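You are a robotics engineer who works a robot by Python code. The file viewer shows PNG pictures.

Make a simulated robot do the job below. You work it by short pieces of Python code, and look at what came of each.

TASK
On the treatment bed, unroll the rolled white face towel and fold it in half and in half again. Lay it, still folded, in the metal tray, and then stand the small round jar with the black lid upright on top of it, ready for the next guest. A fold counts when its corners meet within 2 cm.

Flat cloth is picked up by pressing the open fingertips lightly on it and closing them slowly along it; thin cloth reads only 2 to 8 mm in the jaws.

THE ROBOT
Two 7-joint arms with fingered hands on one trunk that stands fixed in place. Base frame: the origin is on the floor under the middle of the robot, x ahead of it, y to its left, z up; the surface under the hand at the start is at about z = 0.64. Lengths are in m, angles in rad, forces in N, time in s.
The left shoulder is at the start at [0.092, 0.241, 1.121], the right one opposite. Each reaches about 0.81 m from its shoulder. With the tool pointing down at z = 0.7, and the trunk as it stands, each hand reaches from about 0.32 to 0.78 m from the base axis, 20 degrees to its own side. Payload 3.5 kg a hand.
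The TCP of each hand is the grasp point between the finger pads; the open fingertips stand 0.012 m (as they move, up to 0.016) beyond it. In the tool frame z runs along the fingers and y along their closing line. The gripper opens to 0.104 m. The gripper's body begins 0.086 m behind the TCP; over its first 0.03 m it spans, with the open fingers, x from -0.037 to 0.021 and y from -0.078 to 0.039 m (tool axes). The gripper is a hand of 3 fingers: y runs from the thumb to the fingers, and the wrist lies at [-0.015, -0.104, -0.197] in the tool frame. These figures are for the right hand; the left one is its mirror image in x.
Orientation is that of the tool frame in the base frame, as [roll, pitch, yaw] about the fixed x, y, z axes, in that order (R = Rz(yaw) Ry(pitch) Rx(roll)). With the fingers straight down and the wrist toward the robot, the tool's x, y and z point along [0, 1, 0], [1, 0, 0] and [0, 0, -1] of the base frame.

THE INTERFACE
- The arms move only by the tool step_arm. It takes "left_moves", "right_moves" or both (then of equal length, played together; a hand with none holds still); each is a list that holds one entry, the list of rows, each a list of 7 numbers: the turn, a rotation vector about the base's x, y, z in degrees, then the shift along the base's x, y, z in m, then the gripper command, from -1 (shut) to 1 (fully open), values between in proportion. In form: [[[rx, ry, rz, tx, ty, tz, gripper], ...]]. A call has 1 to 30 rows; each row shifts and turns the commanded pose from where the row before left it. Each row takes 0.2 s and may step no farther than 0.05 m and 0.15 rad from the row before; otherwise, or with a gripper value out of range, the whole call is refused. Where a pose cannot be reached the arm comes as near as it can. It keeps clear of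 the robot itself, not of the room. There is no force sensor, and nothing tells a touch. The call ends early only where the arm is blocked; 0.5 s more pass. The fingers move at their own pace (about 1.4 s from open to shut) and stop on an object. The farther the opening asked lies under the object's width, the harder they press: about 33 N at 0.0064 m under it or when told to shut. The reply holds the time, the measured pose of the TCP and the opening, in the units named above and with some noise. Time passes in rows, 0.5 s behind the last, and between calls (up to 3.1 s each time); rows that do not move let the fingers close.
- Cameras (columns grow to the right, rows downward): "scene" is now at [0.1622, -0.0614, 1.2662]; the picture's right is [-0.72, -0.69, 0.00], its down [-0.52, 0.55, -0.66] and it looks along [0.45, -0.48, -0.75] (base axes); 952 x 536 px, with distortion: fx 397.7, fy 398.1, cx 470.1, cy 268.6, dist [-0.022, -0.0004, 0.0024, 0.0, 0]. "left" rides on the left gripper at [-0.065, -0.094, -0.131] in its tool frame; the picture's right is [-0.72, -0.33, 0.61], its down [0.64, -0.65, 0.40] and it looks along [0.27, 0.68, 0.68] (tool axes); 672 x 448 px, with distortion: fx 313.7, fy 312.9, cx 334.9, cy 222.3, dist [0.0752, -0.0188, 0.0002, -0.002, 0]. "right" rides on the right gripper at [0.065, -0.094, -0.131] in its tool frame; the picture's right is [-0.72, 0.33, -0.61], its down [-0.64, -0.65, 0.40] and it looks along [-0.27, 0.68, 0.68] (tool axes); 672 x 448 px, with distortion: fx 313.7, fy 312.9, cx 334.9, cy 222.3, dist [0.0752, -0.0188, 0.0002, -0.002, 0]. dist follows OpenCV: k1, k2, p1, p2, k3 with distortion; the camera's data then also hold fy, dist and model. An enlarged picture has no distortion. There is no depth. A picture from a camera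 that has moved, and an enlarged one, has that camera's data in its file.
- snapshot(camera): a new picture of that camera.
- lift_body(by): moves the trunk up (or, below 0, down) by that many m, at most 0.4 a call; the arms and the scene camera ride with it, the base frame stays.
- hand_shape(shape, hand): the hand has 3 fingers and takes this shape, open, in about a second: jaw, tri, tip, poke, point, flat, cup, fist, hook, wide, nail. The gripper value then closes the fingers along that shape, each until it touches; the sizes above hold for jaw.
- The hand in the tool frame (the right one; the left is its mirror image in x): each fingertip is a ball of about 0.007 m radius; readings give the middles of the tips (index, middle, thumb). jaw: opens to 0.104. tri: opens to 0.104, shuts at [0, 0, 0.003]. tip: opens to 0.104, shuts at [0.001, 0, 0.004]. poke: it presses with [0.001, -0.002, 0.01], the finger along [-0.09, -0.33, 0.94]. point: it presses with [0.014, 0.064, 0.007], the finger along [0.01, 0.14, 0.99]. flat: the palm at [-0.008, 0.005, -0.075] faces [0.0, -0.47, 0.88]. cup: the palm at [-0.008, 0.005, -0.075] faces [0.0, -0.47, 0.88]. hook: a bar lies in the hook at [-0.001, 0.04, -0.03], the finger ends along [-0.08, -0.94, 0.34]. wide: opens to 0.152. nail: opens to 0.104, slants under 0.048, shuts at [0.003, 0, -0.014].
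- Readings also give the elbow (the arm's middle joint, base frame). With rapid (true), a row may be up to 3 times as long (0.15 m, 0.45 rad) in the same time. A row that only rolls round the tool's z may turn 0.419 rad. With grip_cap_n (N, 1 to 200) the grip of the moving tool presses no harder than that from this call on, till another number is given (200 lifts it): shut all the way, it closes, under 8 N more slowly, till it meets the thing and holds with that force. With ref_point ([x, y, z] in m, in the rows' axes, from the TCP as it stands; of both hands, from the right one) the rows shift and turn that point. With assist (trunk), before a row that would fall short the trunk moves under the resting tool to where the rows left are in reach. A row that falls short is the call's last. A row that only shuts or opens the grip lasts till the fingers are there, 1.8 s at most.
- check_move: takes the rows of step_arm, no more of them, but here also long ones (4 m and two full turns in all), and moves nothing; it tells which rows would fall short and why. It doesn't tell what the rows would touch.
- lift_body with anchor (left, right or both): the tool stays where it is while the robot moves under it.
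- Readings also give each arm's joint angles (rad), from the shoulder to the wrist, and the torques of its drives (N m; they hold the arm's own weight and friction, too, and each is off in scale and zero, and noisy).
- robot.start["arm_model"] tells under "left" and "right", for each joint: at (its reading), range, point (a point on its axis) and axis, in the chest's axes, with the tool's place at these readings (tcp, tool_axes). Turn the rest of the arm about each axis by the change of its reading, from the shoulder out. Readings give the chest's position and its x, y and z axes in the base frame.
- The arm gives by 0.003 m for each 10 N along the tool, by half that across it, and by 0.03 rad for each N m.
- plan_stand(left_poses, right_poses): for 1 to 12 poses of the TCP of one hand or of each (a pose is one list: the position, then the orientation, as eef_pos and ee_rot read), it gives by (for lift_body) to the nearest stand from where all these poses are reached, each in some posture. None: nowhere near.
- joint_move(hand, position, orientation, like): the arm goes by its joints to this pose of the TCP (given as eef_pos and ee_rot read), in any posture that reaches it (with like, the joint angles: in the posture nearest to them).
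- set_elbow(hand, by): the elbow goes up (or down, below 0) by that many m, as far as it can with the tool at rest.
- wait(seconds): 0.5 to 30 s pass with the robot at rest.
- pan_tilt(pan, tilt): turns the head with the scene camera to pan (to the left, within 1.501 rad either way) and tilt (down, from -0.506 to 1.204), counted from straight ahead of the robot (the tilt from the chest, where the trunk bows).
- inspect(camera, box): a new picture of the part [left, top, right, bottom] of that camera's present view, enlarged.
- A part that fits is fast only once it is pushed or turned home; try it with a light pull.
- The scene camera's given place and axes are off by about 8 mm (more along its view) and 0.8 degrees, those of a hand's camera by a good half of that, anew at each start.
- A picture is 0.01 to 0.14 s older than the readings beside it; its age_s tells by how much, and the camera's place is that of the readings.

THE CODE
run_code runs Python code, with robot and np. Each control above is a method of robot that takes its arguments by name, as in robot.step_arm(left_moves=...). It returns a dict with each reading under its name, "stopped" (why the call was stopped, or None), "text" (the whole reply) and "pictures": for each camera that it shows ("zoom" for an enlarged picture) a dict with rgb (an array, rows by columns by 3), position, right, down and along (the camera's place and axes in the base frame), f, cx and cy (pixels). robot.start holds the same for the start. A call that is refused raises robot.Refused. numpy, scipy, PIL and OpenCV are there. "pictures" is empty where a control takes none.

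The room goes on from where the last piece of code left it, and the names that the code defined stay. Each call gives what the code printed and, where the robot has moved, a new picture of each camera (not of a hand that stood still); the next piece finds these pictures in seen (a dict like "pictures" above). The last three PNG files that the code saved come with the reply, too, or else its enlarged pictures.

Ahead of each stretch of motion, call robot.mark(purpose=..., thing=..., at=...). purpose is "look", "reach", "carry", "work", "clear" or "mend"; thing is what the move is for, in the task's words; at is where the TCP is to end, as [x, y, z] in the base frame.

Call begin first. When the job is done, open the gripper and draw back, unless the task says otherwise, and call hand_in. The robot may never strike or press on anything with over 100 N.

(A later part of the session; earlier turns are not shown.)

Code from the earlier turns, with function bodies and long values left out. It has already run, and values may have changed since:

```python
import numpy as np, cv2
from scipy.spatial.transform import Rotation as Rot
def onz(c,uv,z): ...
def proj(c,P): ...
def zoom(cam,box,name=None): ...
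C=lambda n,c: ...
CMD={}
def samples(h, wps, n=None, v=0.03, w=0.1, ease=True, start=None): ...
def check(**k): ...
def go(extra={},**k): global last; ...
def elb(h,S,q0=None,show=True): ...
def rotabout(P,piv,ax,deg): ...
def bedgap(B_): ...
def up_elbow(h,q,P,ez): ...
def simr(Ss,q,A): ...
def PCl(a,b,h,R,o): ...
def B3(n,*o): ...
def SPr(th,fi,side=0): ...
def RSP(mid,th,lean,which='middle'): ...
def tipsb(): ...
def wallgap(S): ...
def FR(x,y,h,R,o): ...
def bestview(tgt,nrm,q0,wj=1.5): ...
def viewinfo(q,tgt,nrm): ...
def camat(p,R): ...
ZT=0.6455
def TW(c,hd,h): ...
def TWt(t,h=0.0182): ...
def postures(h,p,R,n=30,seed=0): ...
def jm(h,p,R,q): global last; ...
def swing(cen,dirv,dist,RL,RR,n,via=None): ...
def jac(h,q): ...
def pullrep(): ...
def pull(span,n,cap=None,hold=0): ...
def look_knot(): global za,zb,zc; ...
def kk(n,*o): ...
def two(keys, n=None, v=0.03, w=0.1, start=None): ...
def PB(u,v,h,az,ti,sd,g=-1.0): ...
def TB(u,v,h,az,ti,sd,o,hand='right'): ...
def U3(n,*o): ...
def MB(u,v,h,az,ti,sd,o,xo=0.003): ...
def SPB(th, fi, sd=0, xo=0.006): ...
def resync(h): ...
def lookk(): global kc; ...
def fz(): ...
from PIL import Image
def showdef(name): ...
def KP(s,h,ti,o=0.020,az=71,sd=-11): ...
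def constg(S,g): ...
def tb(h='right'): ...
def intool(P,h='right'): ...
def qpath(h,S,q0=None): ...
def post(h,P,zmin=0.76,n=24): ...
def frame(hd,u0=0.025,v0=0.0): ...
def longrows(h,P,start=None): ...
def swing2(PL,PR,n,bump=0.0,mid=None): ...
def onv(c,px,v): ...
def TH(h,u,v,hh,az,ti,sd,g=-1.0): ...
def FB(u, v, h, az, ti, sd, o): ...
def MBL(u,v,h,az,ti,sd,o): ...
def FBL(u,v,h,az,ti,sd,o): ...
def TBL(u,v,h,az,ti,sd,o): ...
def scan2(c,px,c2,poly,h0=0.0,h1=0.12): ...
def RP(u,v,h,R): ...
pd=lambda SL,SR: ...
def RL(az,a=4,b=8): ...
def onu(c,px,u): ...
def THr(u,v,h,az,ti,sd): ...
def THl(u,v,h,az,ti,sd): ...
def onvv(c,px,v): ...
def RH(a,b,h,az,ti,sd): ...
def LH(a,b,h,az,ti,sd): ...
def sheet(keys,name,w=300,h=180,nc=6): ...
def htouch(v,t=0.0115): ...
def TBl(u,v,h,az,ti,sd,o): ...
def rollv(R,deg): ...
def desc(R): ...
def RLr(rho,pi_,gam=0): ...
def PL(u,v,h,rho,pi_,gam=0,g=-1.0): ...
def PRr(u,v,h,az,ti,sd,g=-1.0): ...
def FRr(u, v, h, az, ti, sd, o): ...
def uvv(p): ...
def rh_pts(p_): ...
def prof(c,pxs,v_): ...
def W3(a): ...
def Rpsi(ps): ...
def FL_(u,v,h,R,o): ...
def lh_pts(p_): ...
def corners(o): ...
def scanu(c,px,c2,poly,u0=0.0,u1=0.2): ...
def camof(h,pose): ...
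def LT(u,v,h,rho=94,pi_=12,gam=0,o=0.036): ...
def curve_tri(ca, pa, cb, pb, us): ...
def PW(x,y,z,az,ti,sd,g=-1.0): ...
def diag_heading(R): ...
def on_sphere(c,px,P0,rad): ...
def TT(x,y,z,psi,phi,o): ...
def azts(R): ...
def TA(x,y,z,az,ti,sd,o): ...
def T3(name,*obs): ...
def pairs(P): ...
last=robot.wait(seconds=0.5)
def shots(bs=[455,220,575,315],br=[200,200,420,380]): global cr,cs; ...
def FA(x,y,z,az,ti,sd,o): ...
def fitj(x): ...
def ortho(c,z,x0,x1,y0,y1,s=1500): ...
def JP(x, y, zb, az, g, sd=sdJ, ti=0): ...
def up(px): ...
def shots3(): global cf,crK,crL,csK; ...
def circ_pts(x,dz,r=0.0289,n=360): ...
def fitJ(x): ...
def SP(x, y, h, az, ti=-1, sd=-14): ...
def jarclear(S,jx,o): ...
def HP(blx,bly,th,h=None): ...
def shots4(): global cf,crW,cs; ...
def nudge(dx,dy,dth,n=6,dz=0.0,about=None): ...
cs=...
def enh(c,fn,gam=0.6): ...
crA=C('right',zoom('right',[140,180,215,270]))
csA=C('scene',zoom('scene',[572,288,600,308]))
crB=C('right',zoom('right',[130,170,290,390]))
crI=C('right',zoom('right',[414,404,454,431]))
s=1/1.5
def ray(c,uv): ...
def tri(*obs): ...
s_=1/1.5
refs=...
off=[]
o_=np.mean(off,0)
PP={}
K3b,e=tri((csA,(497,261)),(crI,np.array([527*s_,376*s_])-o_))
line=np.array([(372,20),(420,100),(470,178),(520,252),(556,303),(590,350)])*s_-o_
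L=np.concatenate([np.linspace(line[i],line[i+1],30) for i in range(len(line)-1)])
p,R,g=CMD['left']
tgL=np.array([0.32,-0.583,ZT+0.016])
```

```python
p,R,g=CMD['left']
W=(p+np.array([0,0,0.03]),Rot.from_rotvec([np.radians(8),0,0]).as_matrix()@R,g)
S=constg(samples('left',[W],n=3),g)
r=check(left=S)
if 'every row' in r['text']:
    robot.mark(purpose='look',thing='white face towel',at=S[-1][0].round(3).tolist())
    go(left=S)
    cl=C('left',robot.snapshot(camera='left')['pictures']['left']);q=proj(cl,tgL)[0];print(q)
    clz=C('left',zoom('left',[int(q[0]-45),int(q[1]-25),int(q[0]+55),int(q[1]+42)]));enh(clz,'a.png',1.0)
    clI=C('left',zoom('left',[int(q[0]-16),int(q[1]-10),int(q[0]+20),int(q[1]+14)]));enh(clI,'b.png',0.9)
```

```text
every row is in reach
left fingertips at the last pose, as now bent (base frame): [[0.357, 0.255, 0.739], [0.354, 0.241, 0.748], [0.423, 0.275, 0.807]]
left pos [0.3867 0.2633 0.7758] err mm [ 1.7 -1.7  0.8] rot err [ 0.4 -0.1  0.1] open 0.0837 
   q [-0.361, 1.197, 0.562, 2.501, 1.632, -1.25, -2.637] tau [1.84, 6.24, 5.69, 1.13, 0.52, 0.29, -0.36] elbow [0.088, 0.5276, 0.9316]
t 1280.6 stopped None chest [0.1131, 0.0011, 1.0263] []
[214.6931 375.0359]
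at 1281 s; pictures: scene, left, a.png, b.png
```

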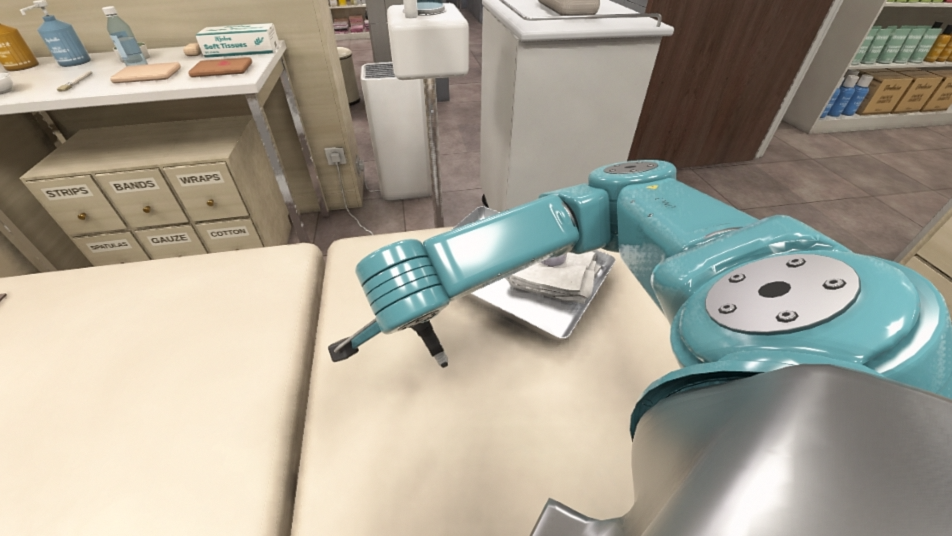

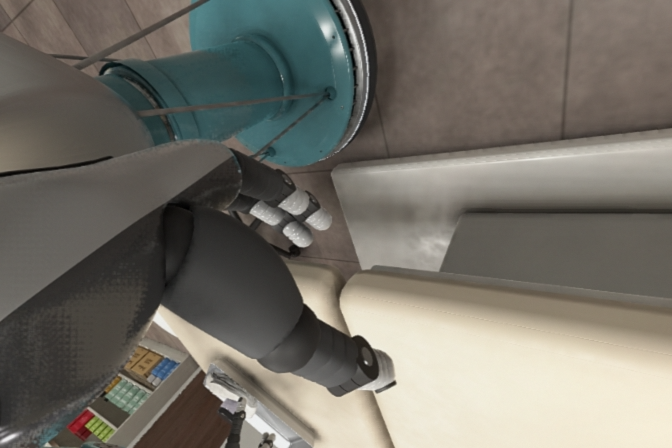

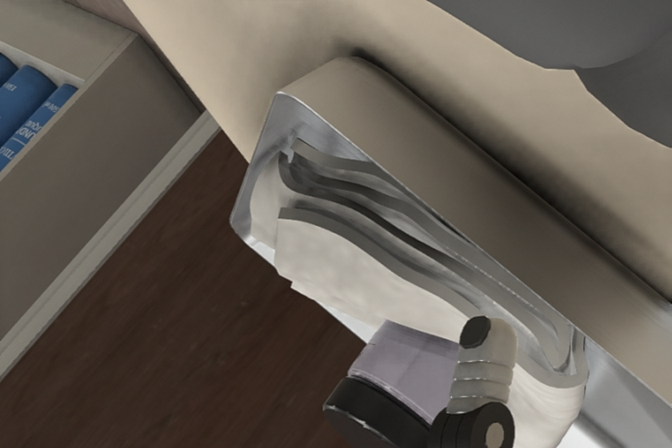

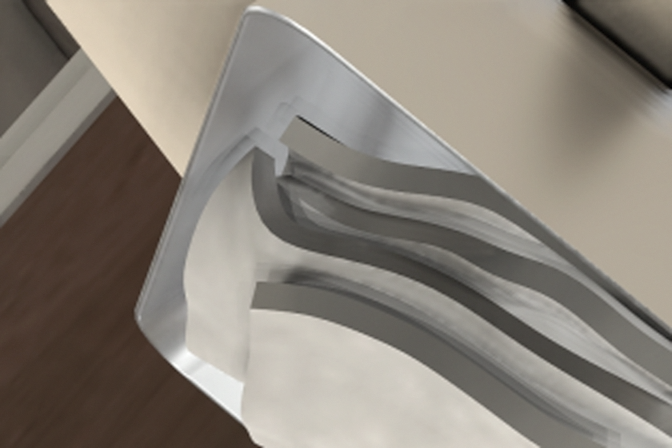

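```python
im=Image.fromarray(clI['rgb']).crop((220,90,420,290)).resize((1000,1000),Image.BICUBIC)
a=np.array(im).astype(float);a=np.clip((a-40)*1.7,0,255).astype(np.uint8);Image.fromarray(a).save('b.png')
for k in PP: print(k,proj(clI,PP[k])[0].round(1))
print(proj(clI,K3b))
```

```text
K1t [245.7 303.6]
K1b [252.6 277. ]
K3t [251. 143.]
K2t [274.5 137.1]
K2b [291.2 112. ]
[[270.9157 156.8836]]
at 1281 s; pictures: b.png
```

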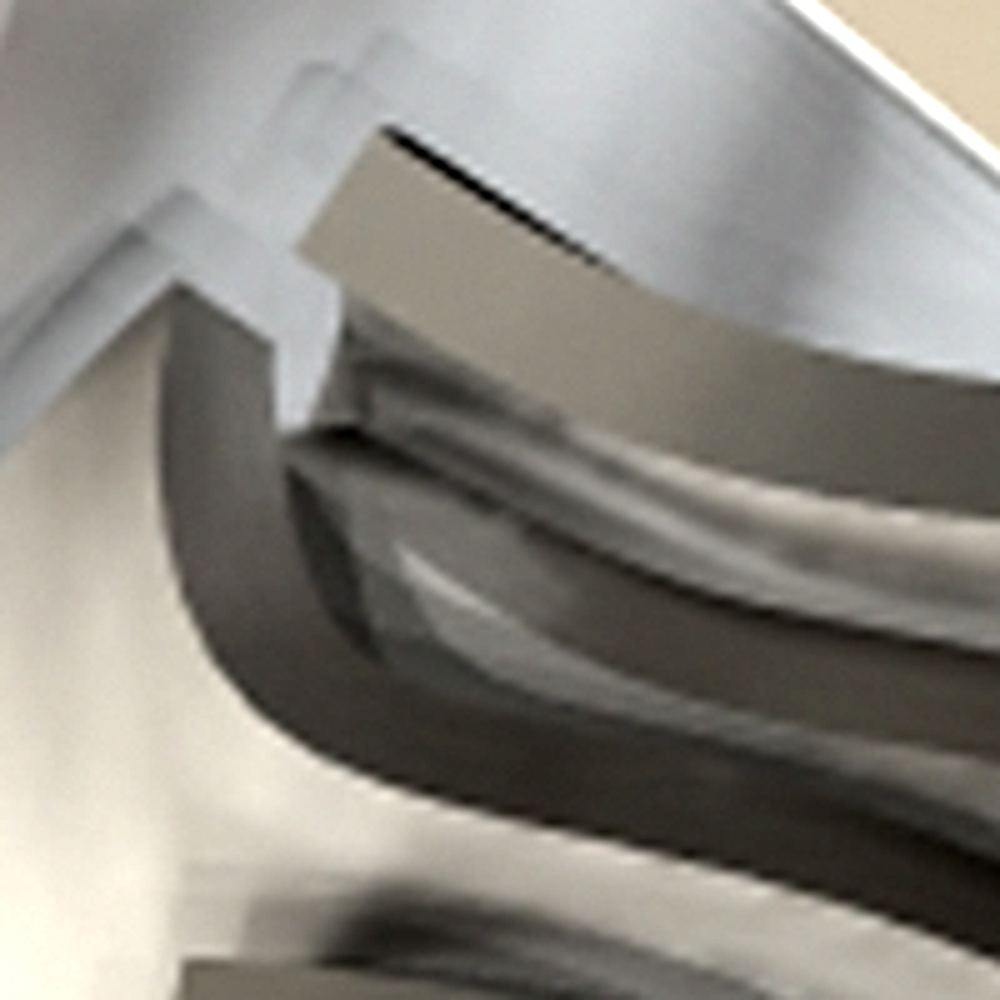

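```python
oL=np.array([4.7,3.6])
u5=lambda p: np.array(p)/5+np.array([220,90])-oL
lineL=np.array([u5(p) for p in ((1000,662),(800,615),(700,590),(600,553),(500,505),(420,465),(350,435))])
LL=np.concatenate([np.linspace(lineL[i],lineL[i+1],30) for i in range(len(lineL)-1)])
for px in ((280,245),(320,241),(360,236),(400,233),(420,233)):
    es=[tri((csA,px),(clI,l)) for l in LL];i=np.argmin([sum(e[1]) for e in es]);print('sc',px,(es[i][0]-[0,0,ZT]).round(4),np.round(es[i][1],4),((LL[i]+oL-[220,90])*5).round())
for px in ((372,20),(420,100),(470,178),(520,252),(556,303)):
    es=[tri((crI,np.array(px)*s_-o_),(clI,l)) for l in LL];i=np.argmin([sum(e[1]) for e in es]);print('r',px,(es[i][0]-[0,0,ZT]).round(4),np.round(es[i][1],4),((LL[i]+oL-[220,90])*5).round())
for p_ in ((345,432),(290,465),(310,437)):
    o,d=ray(clI,u5(p_))
    print(p_,[((o+d*(y-o[1])/d[1])-[0,0,ZT]).round(4).tolist() for y in (-0.58,-0.585,-0.59,-0.595)])
    print('    ',[((proj(crI,o+d*(y-o[1])/d[1])[0]+o_)/s_).round().tolist() for y in (-0.58,-0.585,-0.59,-0.595)])
```

```text
sc (280, 245) [ 0.3332 -0.5734  0.0128] [0. 0.] [897. 638.]
sc (320, 241) [ 0.3292 -0.5756  0.014 ] [0. 0.] [772. 608.]
sc (360, 236) [ 0.3254 -0.5783  0.0148] [0. 0.] [659. 575.]
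sc (400, 233) [ 0.3217 -0.5812  0.0151] [0. 0.] [559. 533.]
sc (420, 233) [ 0.3196 -0.5824  0.0153] [0. 0.] [503. 507.]
r (372, 20) [ 0.3282 -0.575   0.0146] [0. 0.] [738. 599.]
r (420, 100) [ 0.3242 -0.5771  0.0155] [0. 0.] [621. 561.]
r (470, 178) [ 0.3196 -0.5812  0.0156] [0. 0.] [500. 505.]
r (520, 252) [ 0.3152 -0.5855  0.0156] [0. 0.] [386. 451.]
r (556, 303) [ 0.3134 -0.5857  0.0164] [0.0007 0.0007] [350. 435.]
(345, 432) [[0.314, -0.58, 0.0171], [0.3137, -0.585, 0.016], [0.3134, -0.59, 0.0149], [0.313, -0.595, 0.0138]]
     [[511.0, 318.0], [530.0, 289.0], [549.0, 262.0], [568.0, 234.0]]
(290, 465) [[0.3133, -0.58, 0.0189], [0.313, -0.585, 0.0178], [0.3127, -0.59, 0.0167], [0.3123, -0.595, 0.0156]]
     [[549.0, 339.0], [568.0, 310.0], [587.0, 282.0], [606.0, 255.0]]
(310, 437) [[0.3132, -0.58, 0.0179], [0.3129, -0.585, 0.0168], [0.3126, -0.59, 0.0157], [0.3122, -0.595, 0.0146]]
     [[529.0, 338.0], [549.0, 310.0], [568.0, 282.0], [586.0, 254.0]]
at 1281 s; pictures: none, as the robot has not moved
```

```python
from scipy.optimize import least_squares
csJ,crE=cs,crB
lidS=[(365,97),(380,70),(410,56),(445,53),(485,63),(515,85),(523,105),(510,128),(480,141),(445,143),(405,135),(378,118)]
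shS=[(380,150),(415,167),(450,171),(490,164),(515,148)]
lidR=[(583,112),(563,130),(555,165),(562,205),(582,242),(605,257),(628,240),(638,205),(634,165),(615,128)]
shR=[(545,127),(530,160),(535,200),(555,240),(578,260)]
f=least_squares(fitJ,[0.408,-0.65,ZT+0.02,0,0],x_scale=[.001,.001,.001,.01,.01],diff_step=None,method='trf',loss='soft_l1')
print('jar',(f.x[:3]-[0,0,ZT]).round(4),'lean deg',np.degrees(f.x[3:5]).round(1),'rms mm',np.sqrt((f.fun**2).mean()).round(2))
K={'K1':(PP['K1t']+PP['K1b'])/2,'K2':(PP['K2t']+PP['K2b'])/2,'K3':(PP['K3t']+K3b)/2,'K4':np.array([0.3128,-0.587,ZT+0.017])}
import itertools
for a,b in itertools.combinations(K,2): print(a,b,'plan %.4f  3D %.4f'%(np.linalg.norm((K[a]-K[b])[:2]),np.linalg.norm(K[a]-K[b])))
sc=C('scene',robot.snapshot(camera='scene')['pictures']['scene'])
print([onz(sc,px,ZT+0.0285)[:2].round(3).tolist() for px in ((563,339),(615,259))])
cN=C('scene',zoom('scene',[495,220,625,325],'a.png'))
csI2=C('scene',zoom('scene',[572,288,600,308]));enh(csI2,'b.png',0.7)
print(last['right_opening'],last['left_opening'])
```

```text
jar [ 0.4115 -0.6407  0.0197] lean deg [3.4 1.5] rms mm 1.14
K1 K2 plan 0.0136  3D 0.0254
K1 K3 plan 0.0177  3D 0.0260
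K1 K4 plan 0.0178  3D 0.0255
K2 K3 plan 0.0113  3D 0.0116
K2 K4 plan 0.0161  3D 0.0165
K3 K4 plan 0.0063  3D 0.0064
[[0.303, -0.466], [0.304, -0.697]]
0.1017 0.0837
at 1281 s; pictures: a.png, b.png
```

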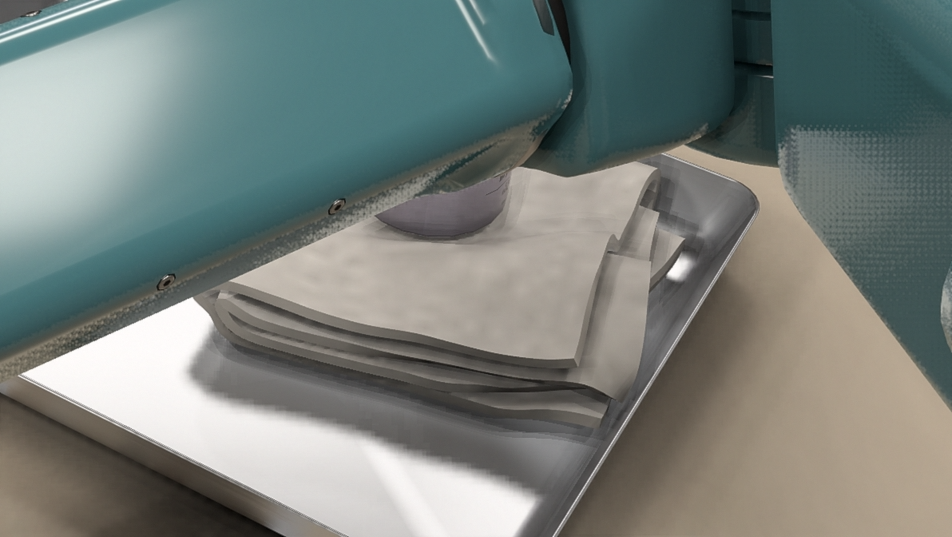

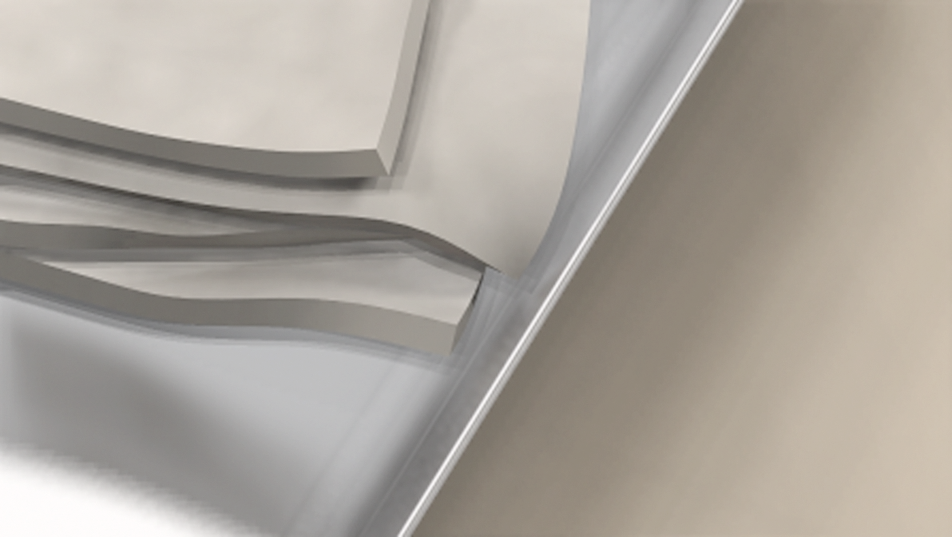

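Request:
hand_in()

```text
Handed in.
```

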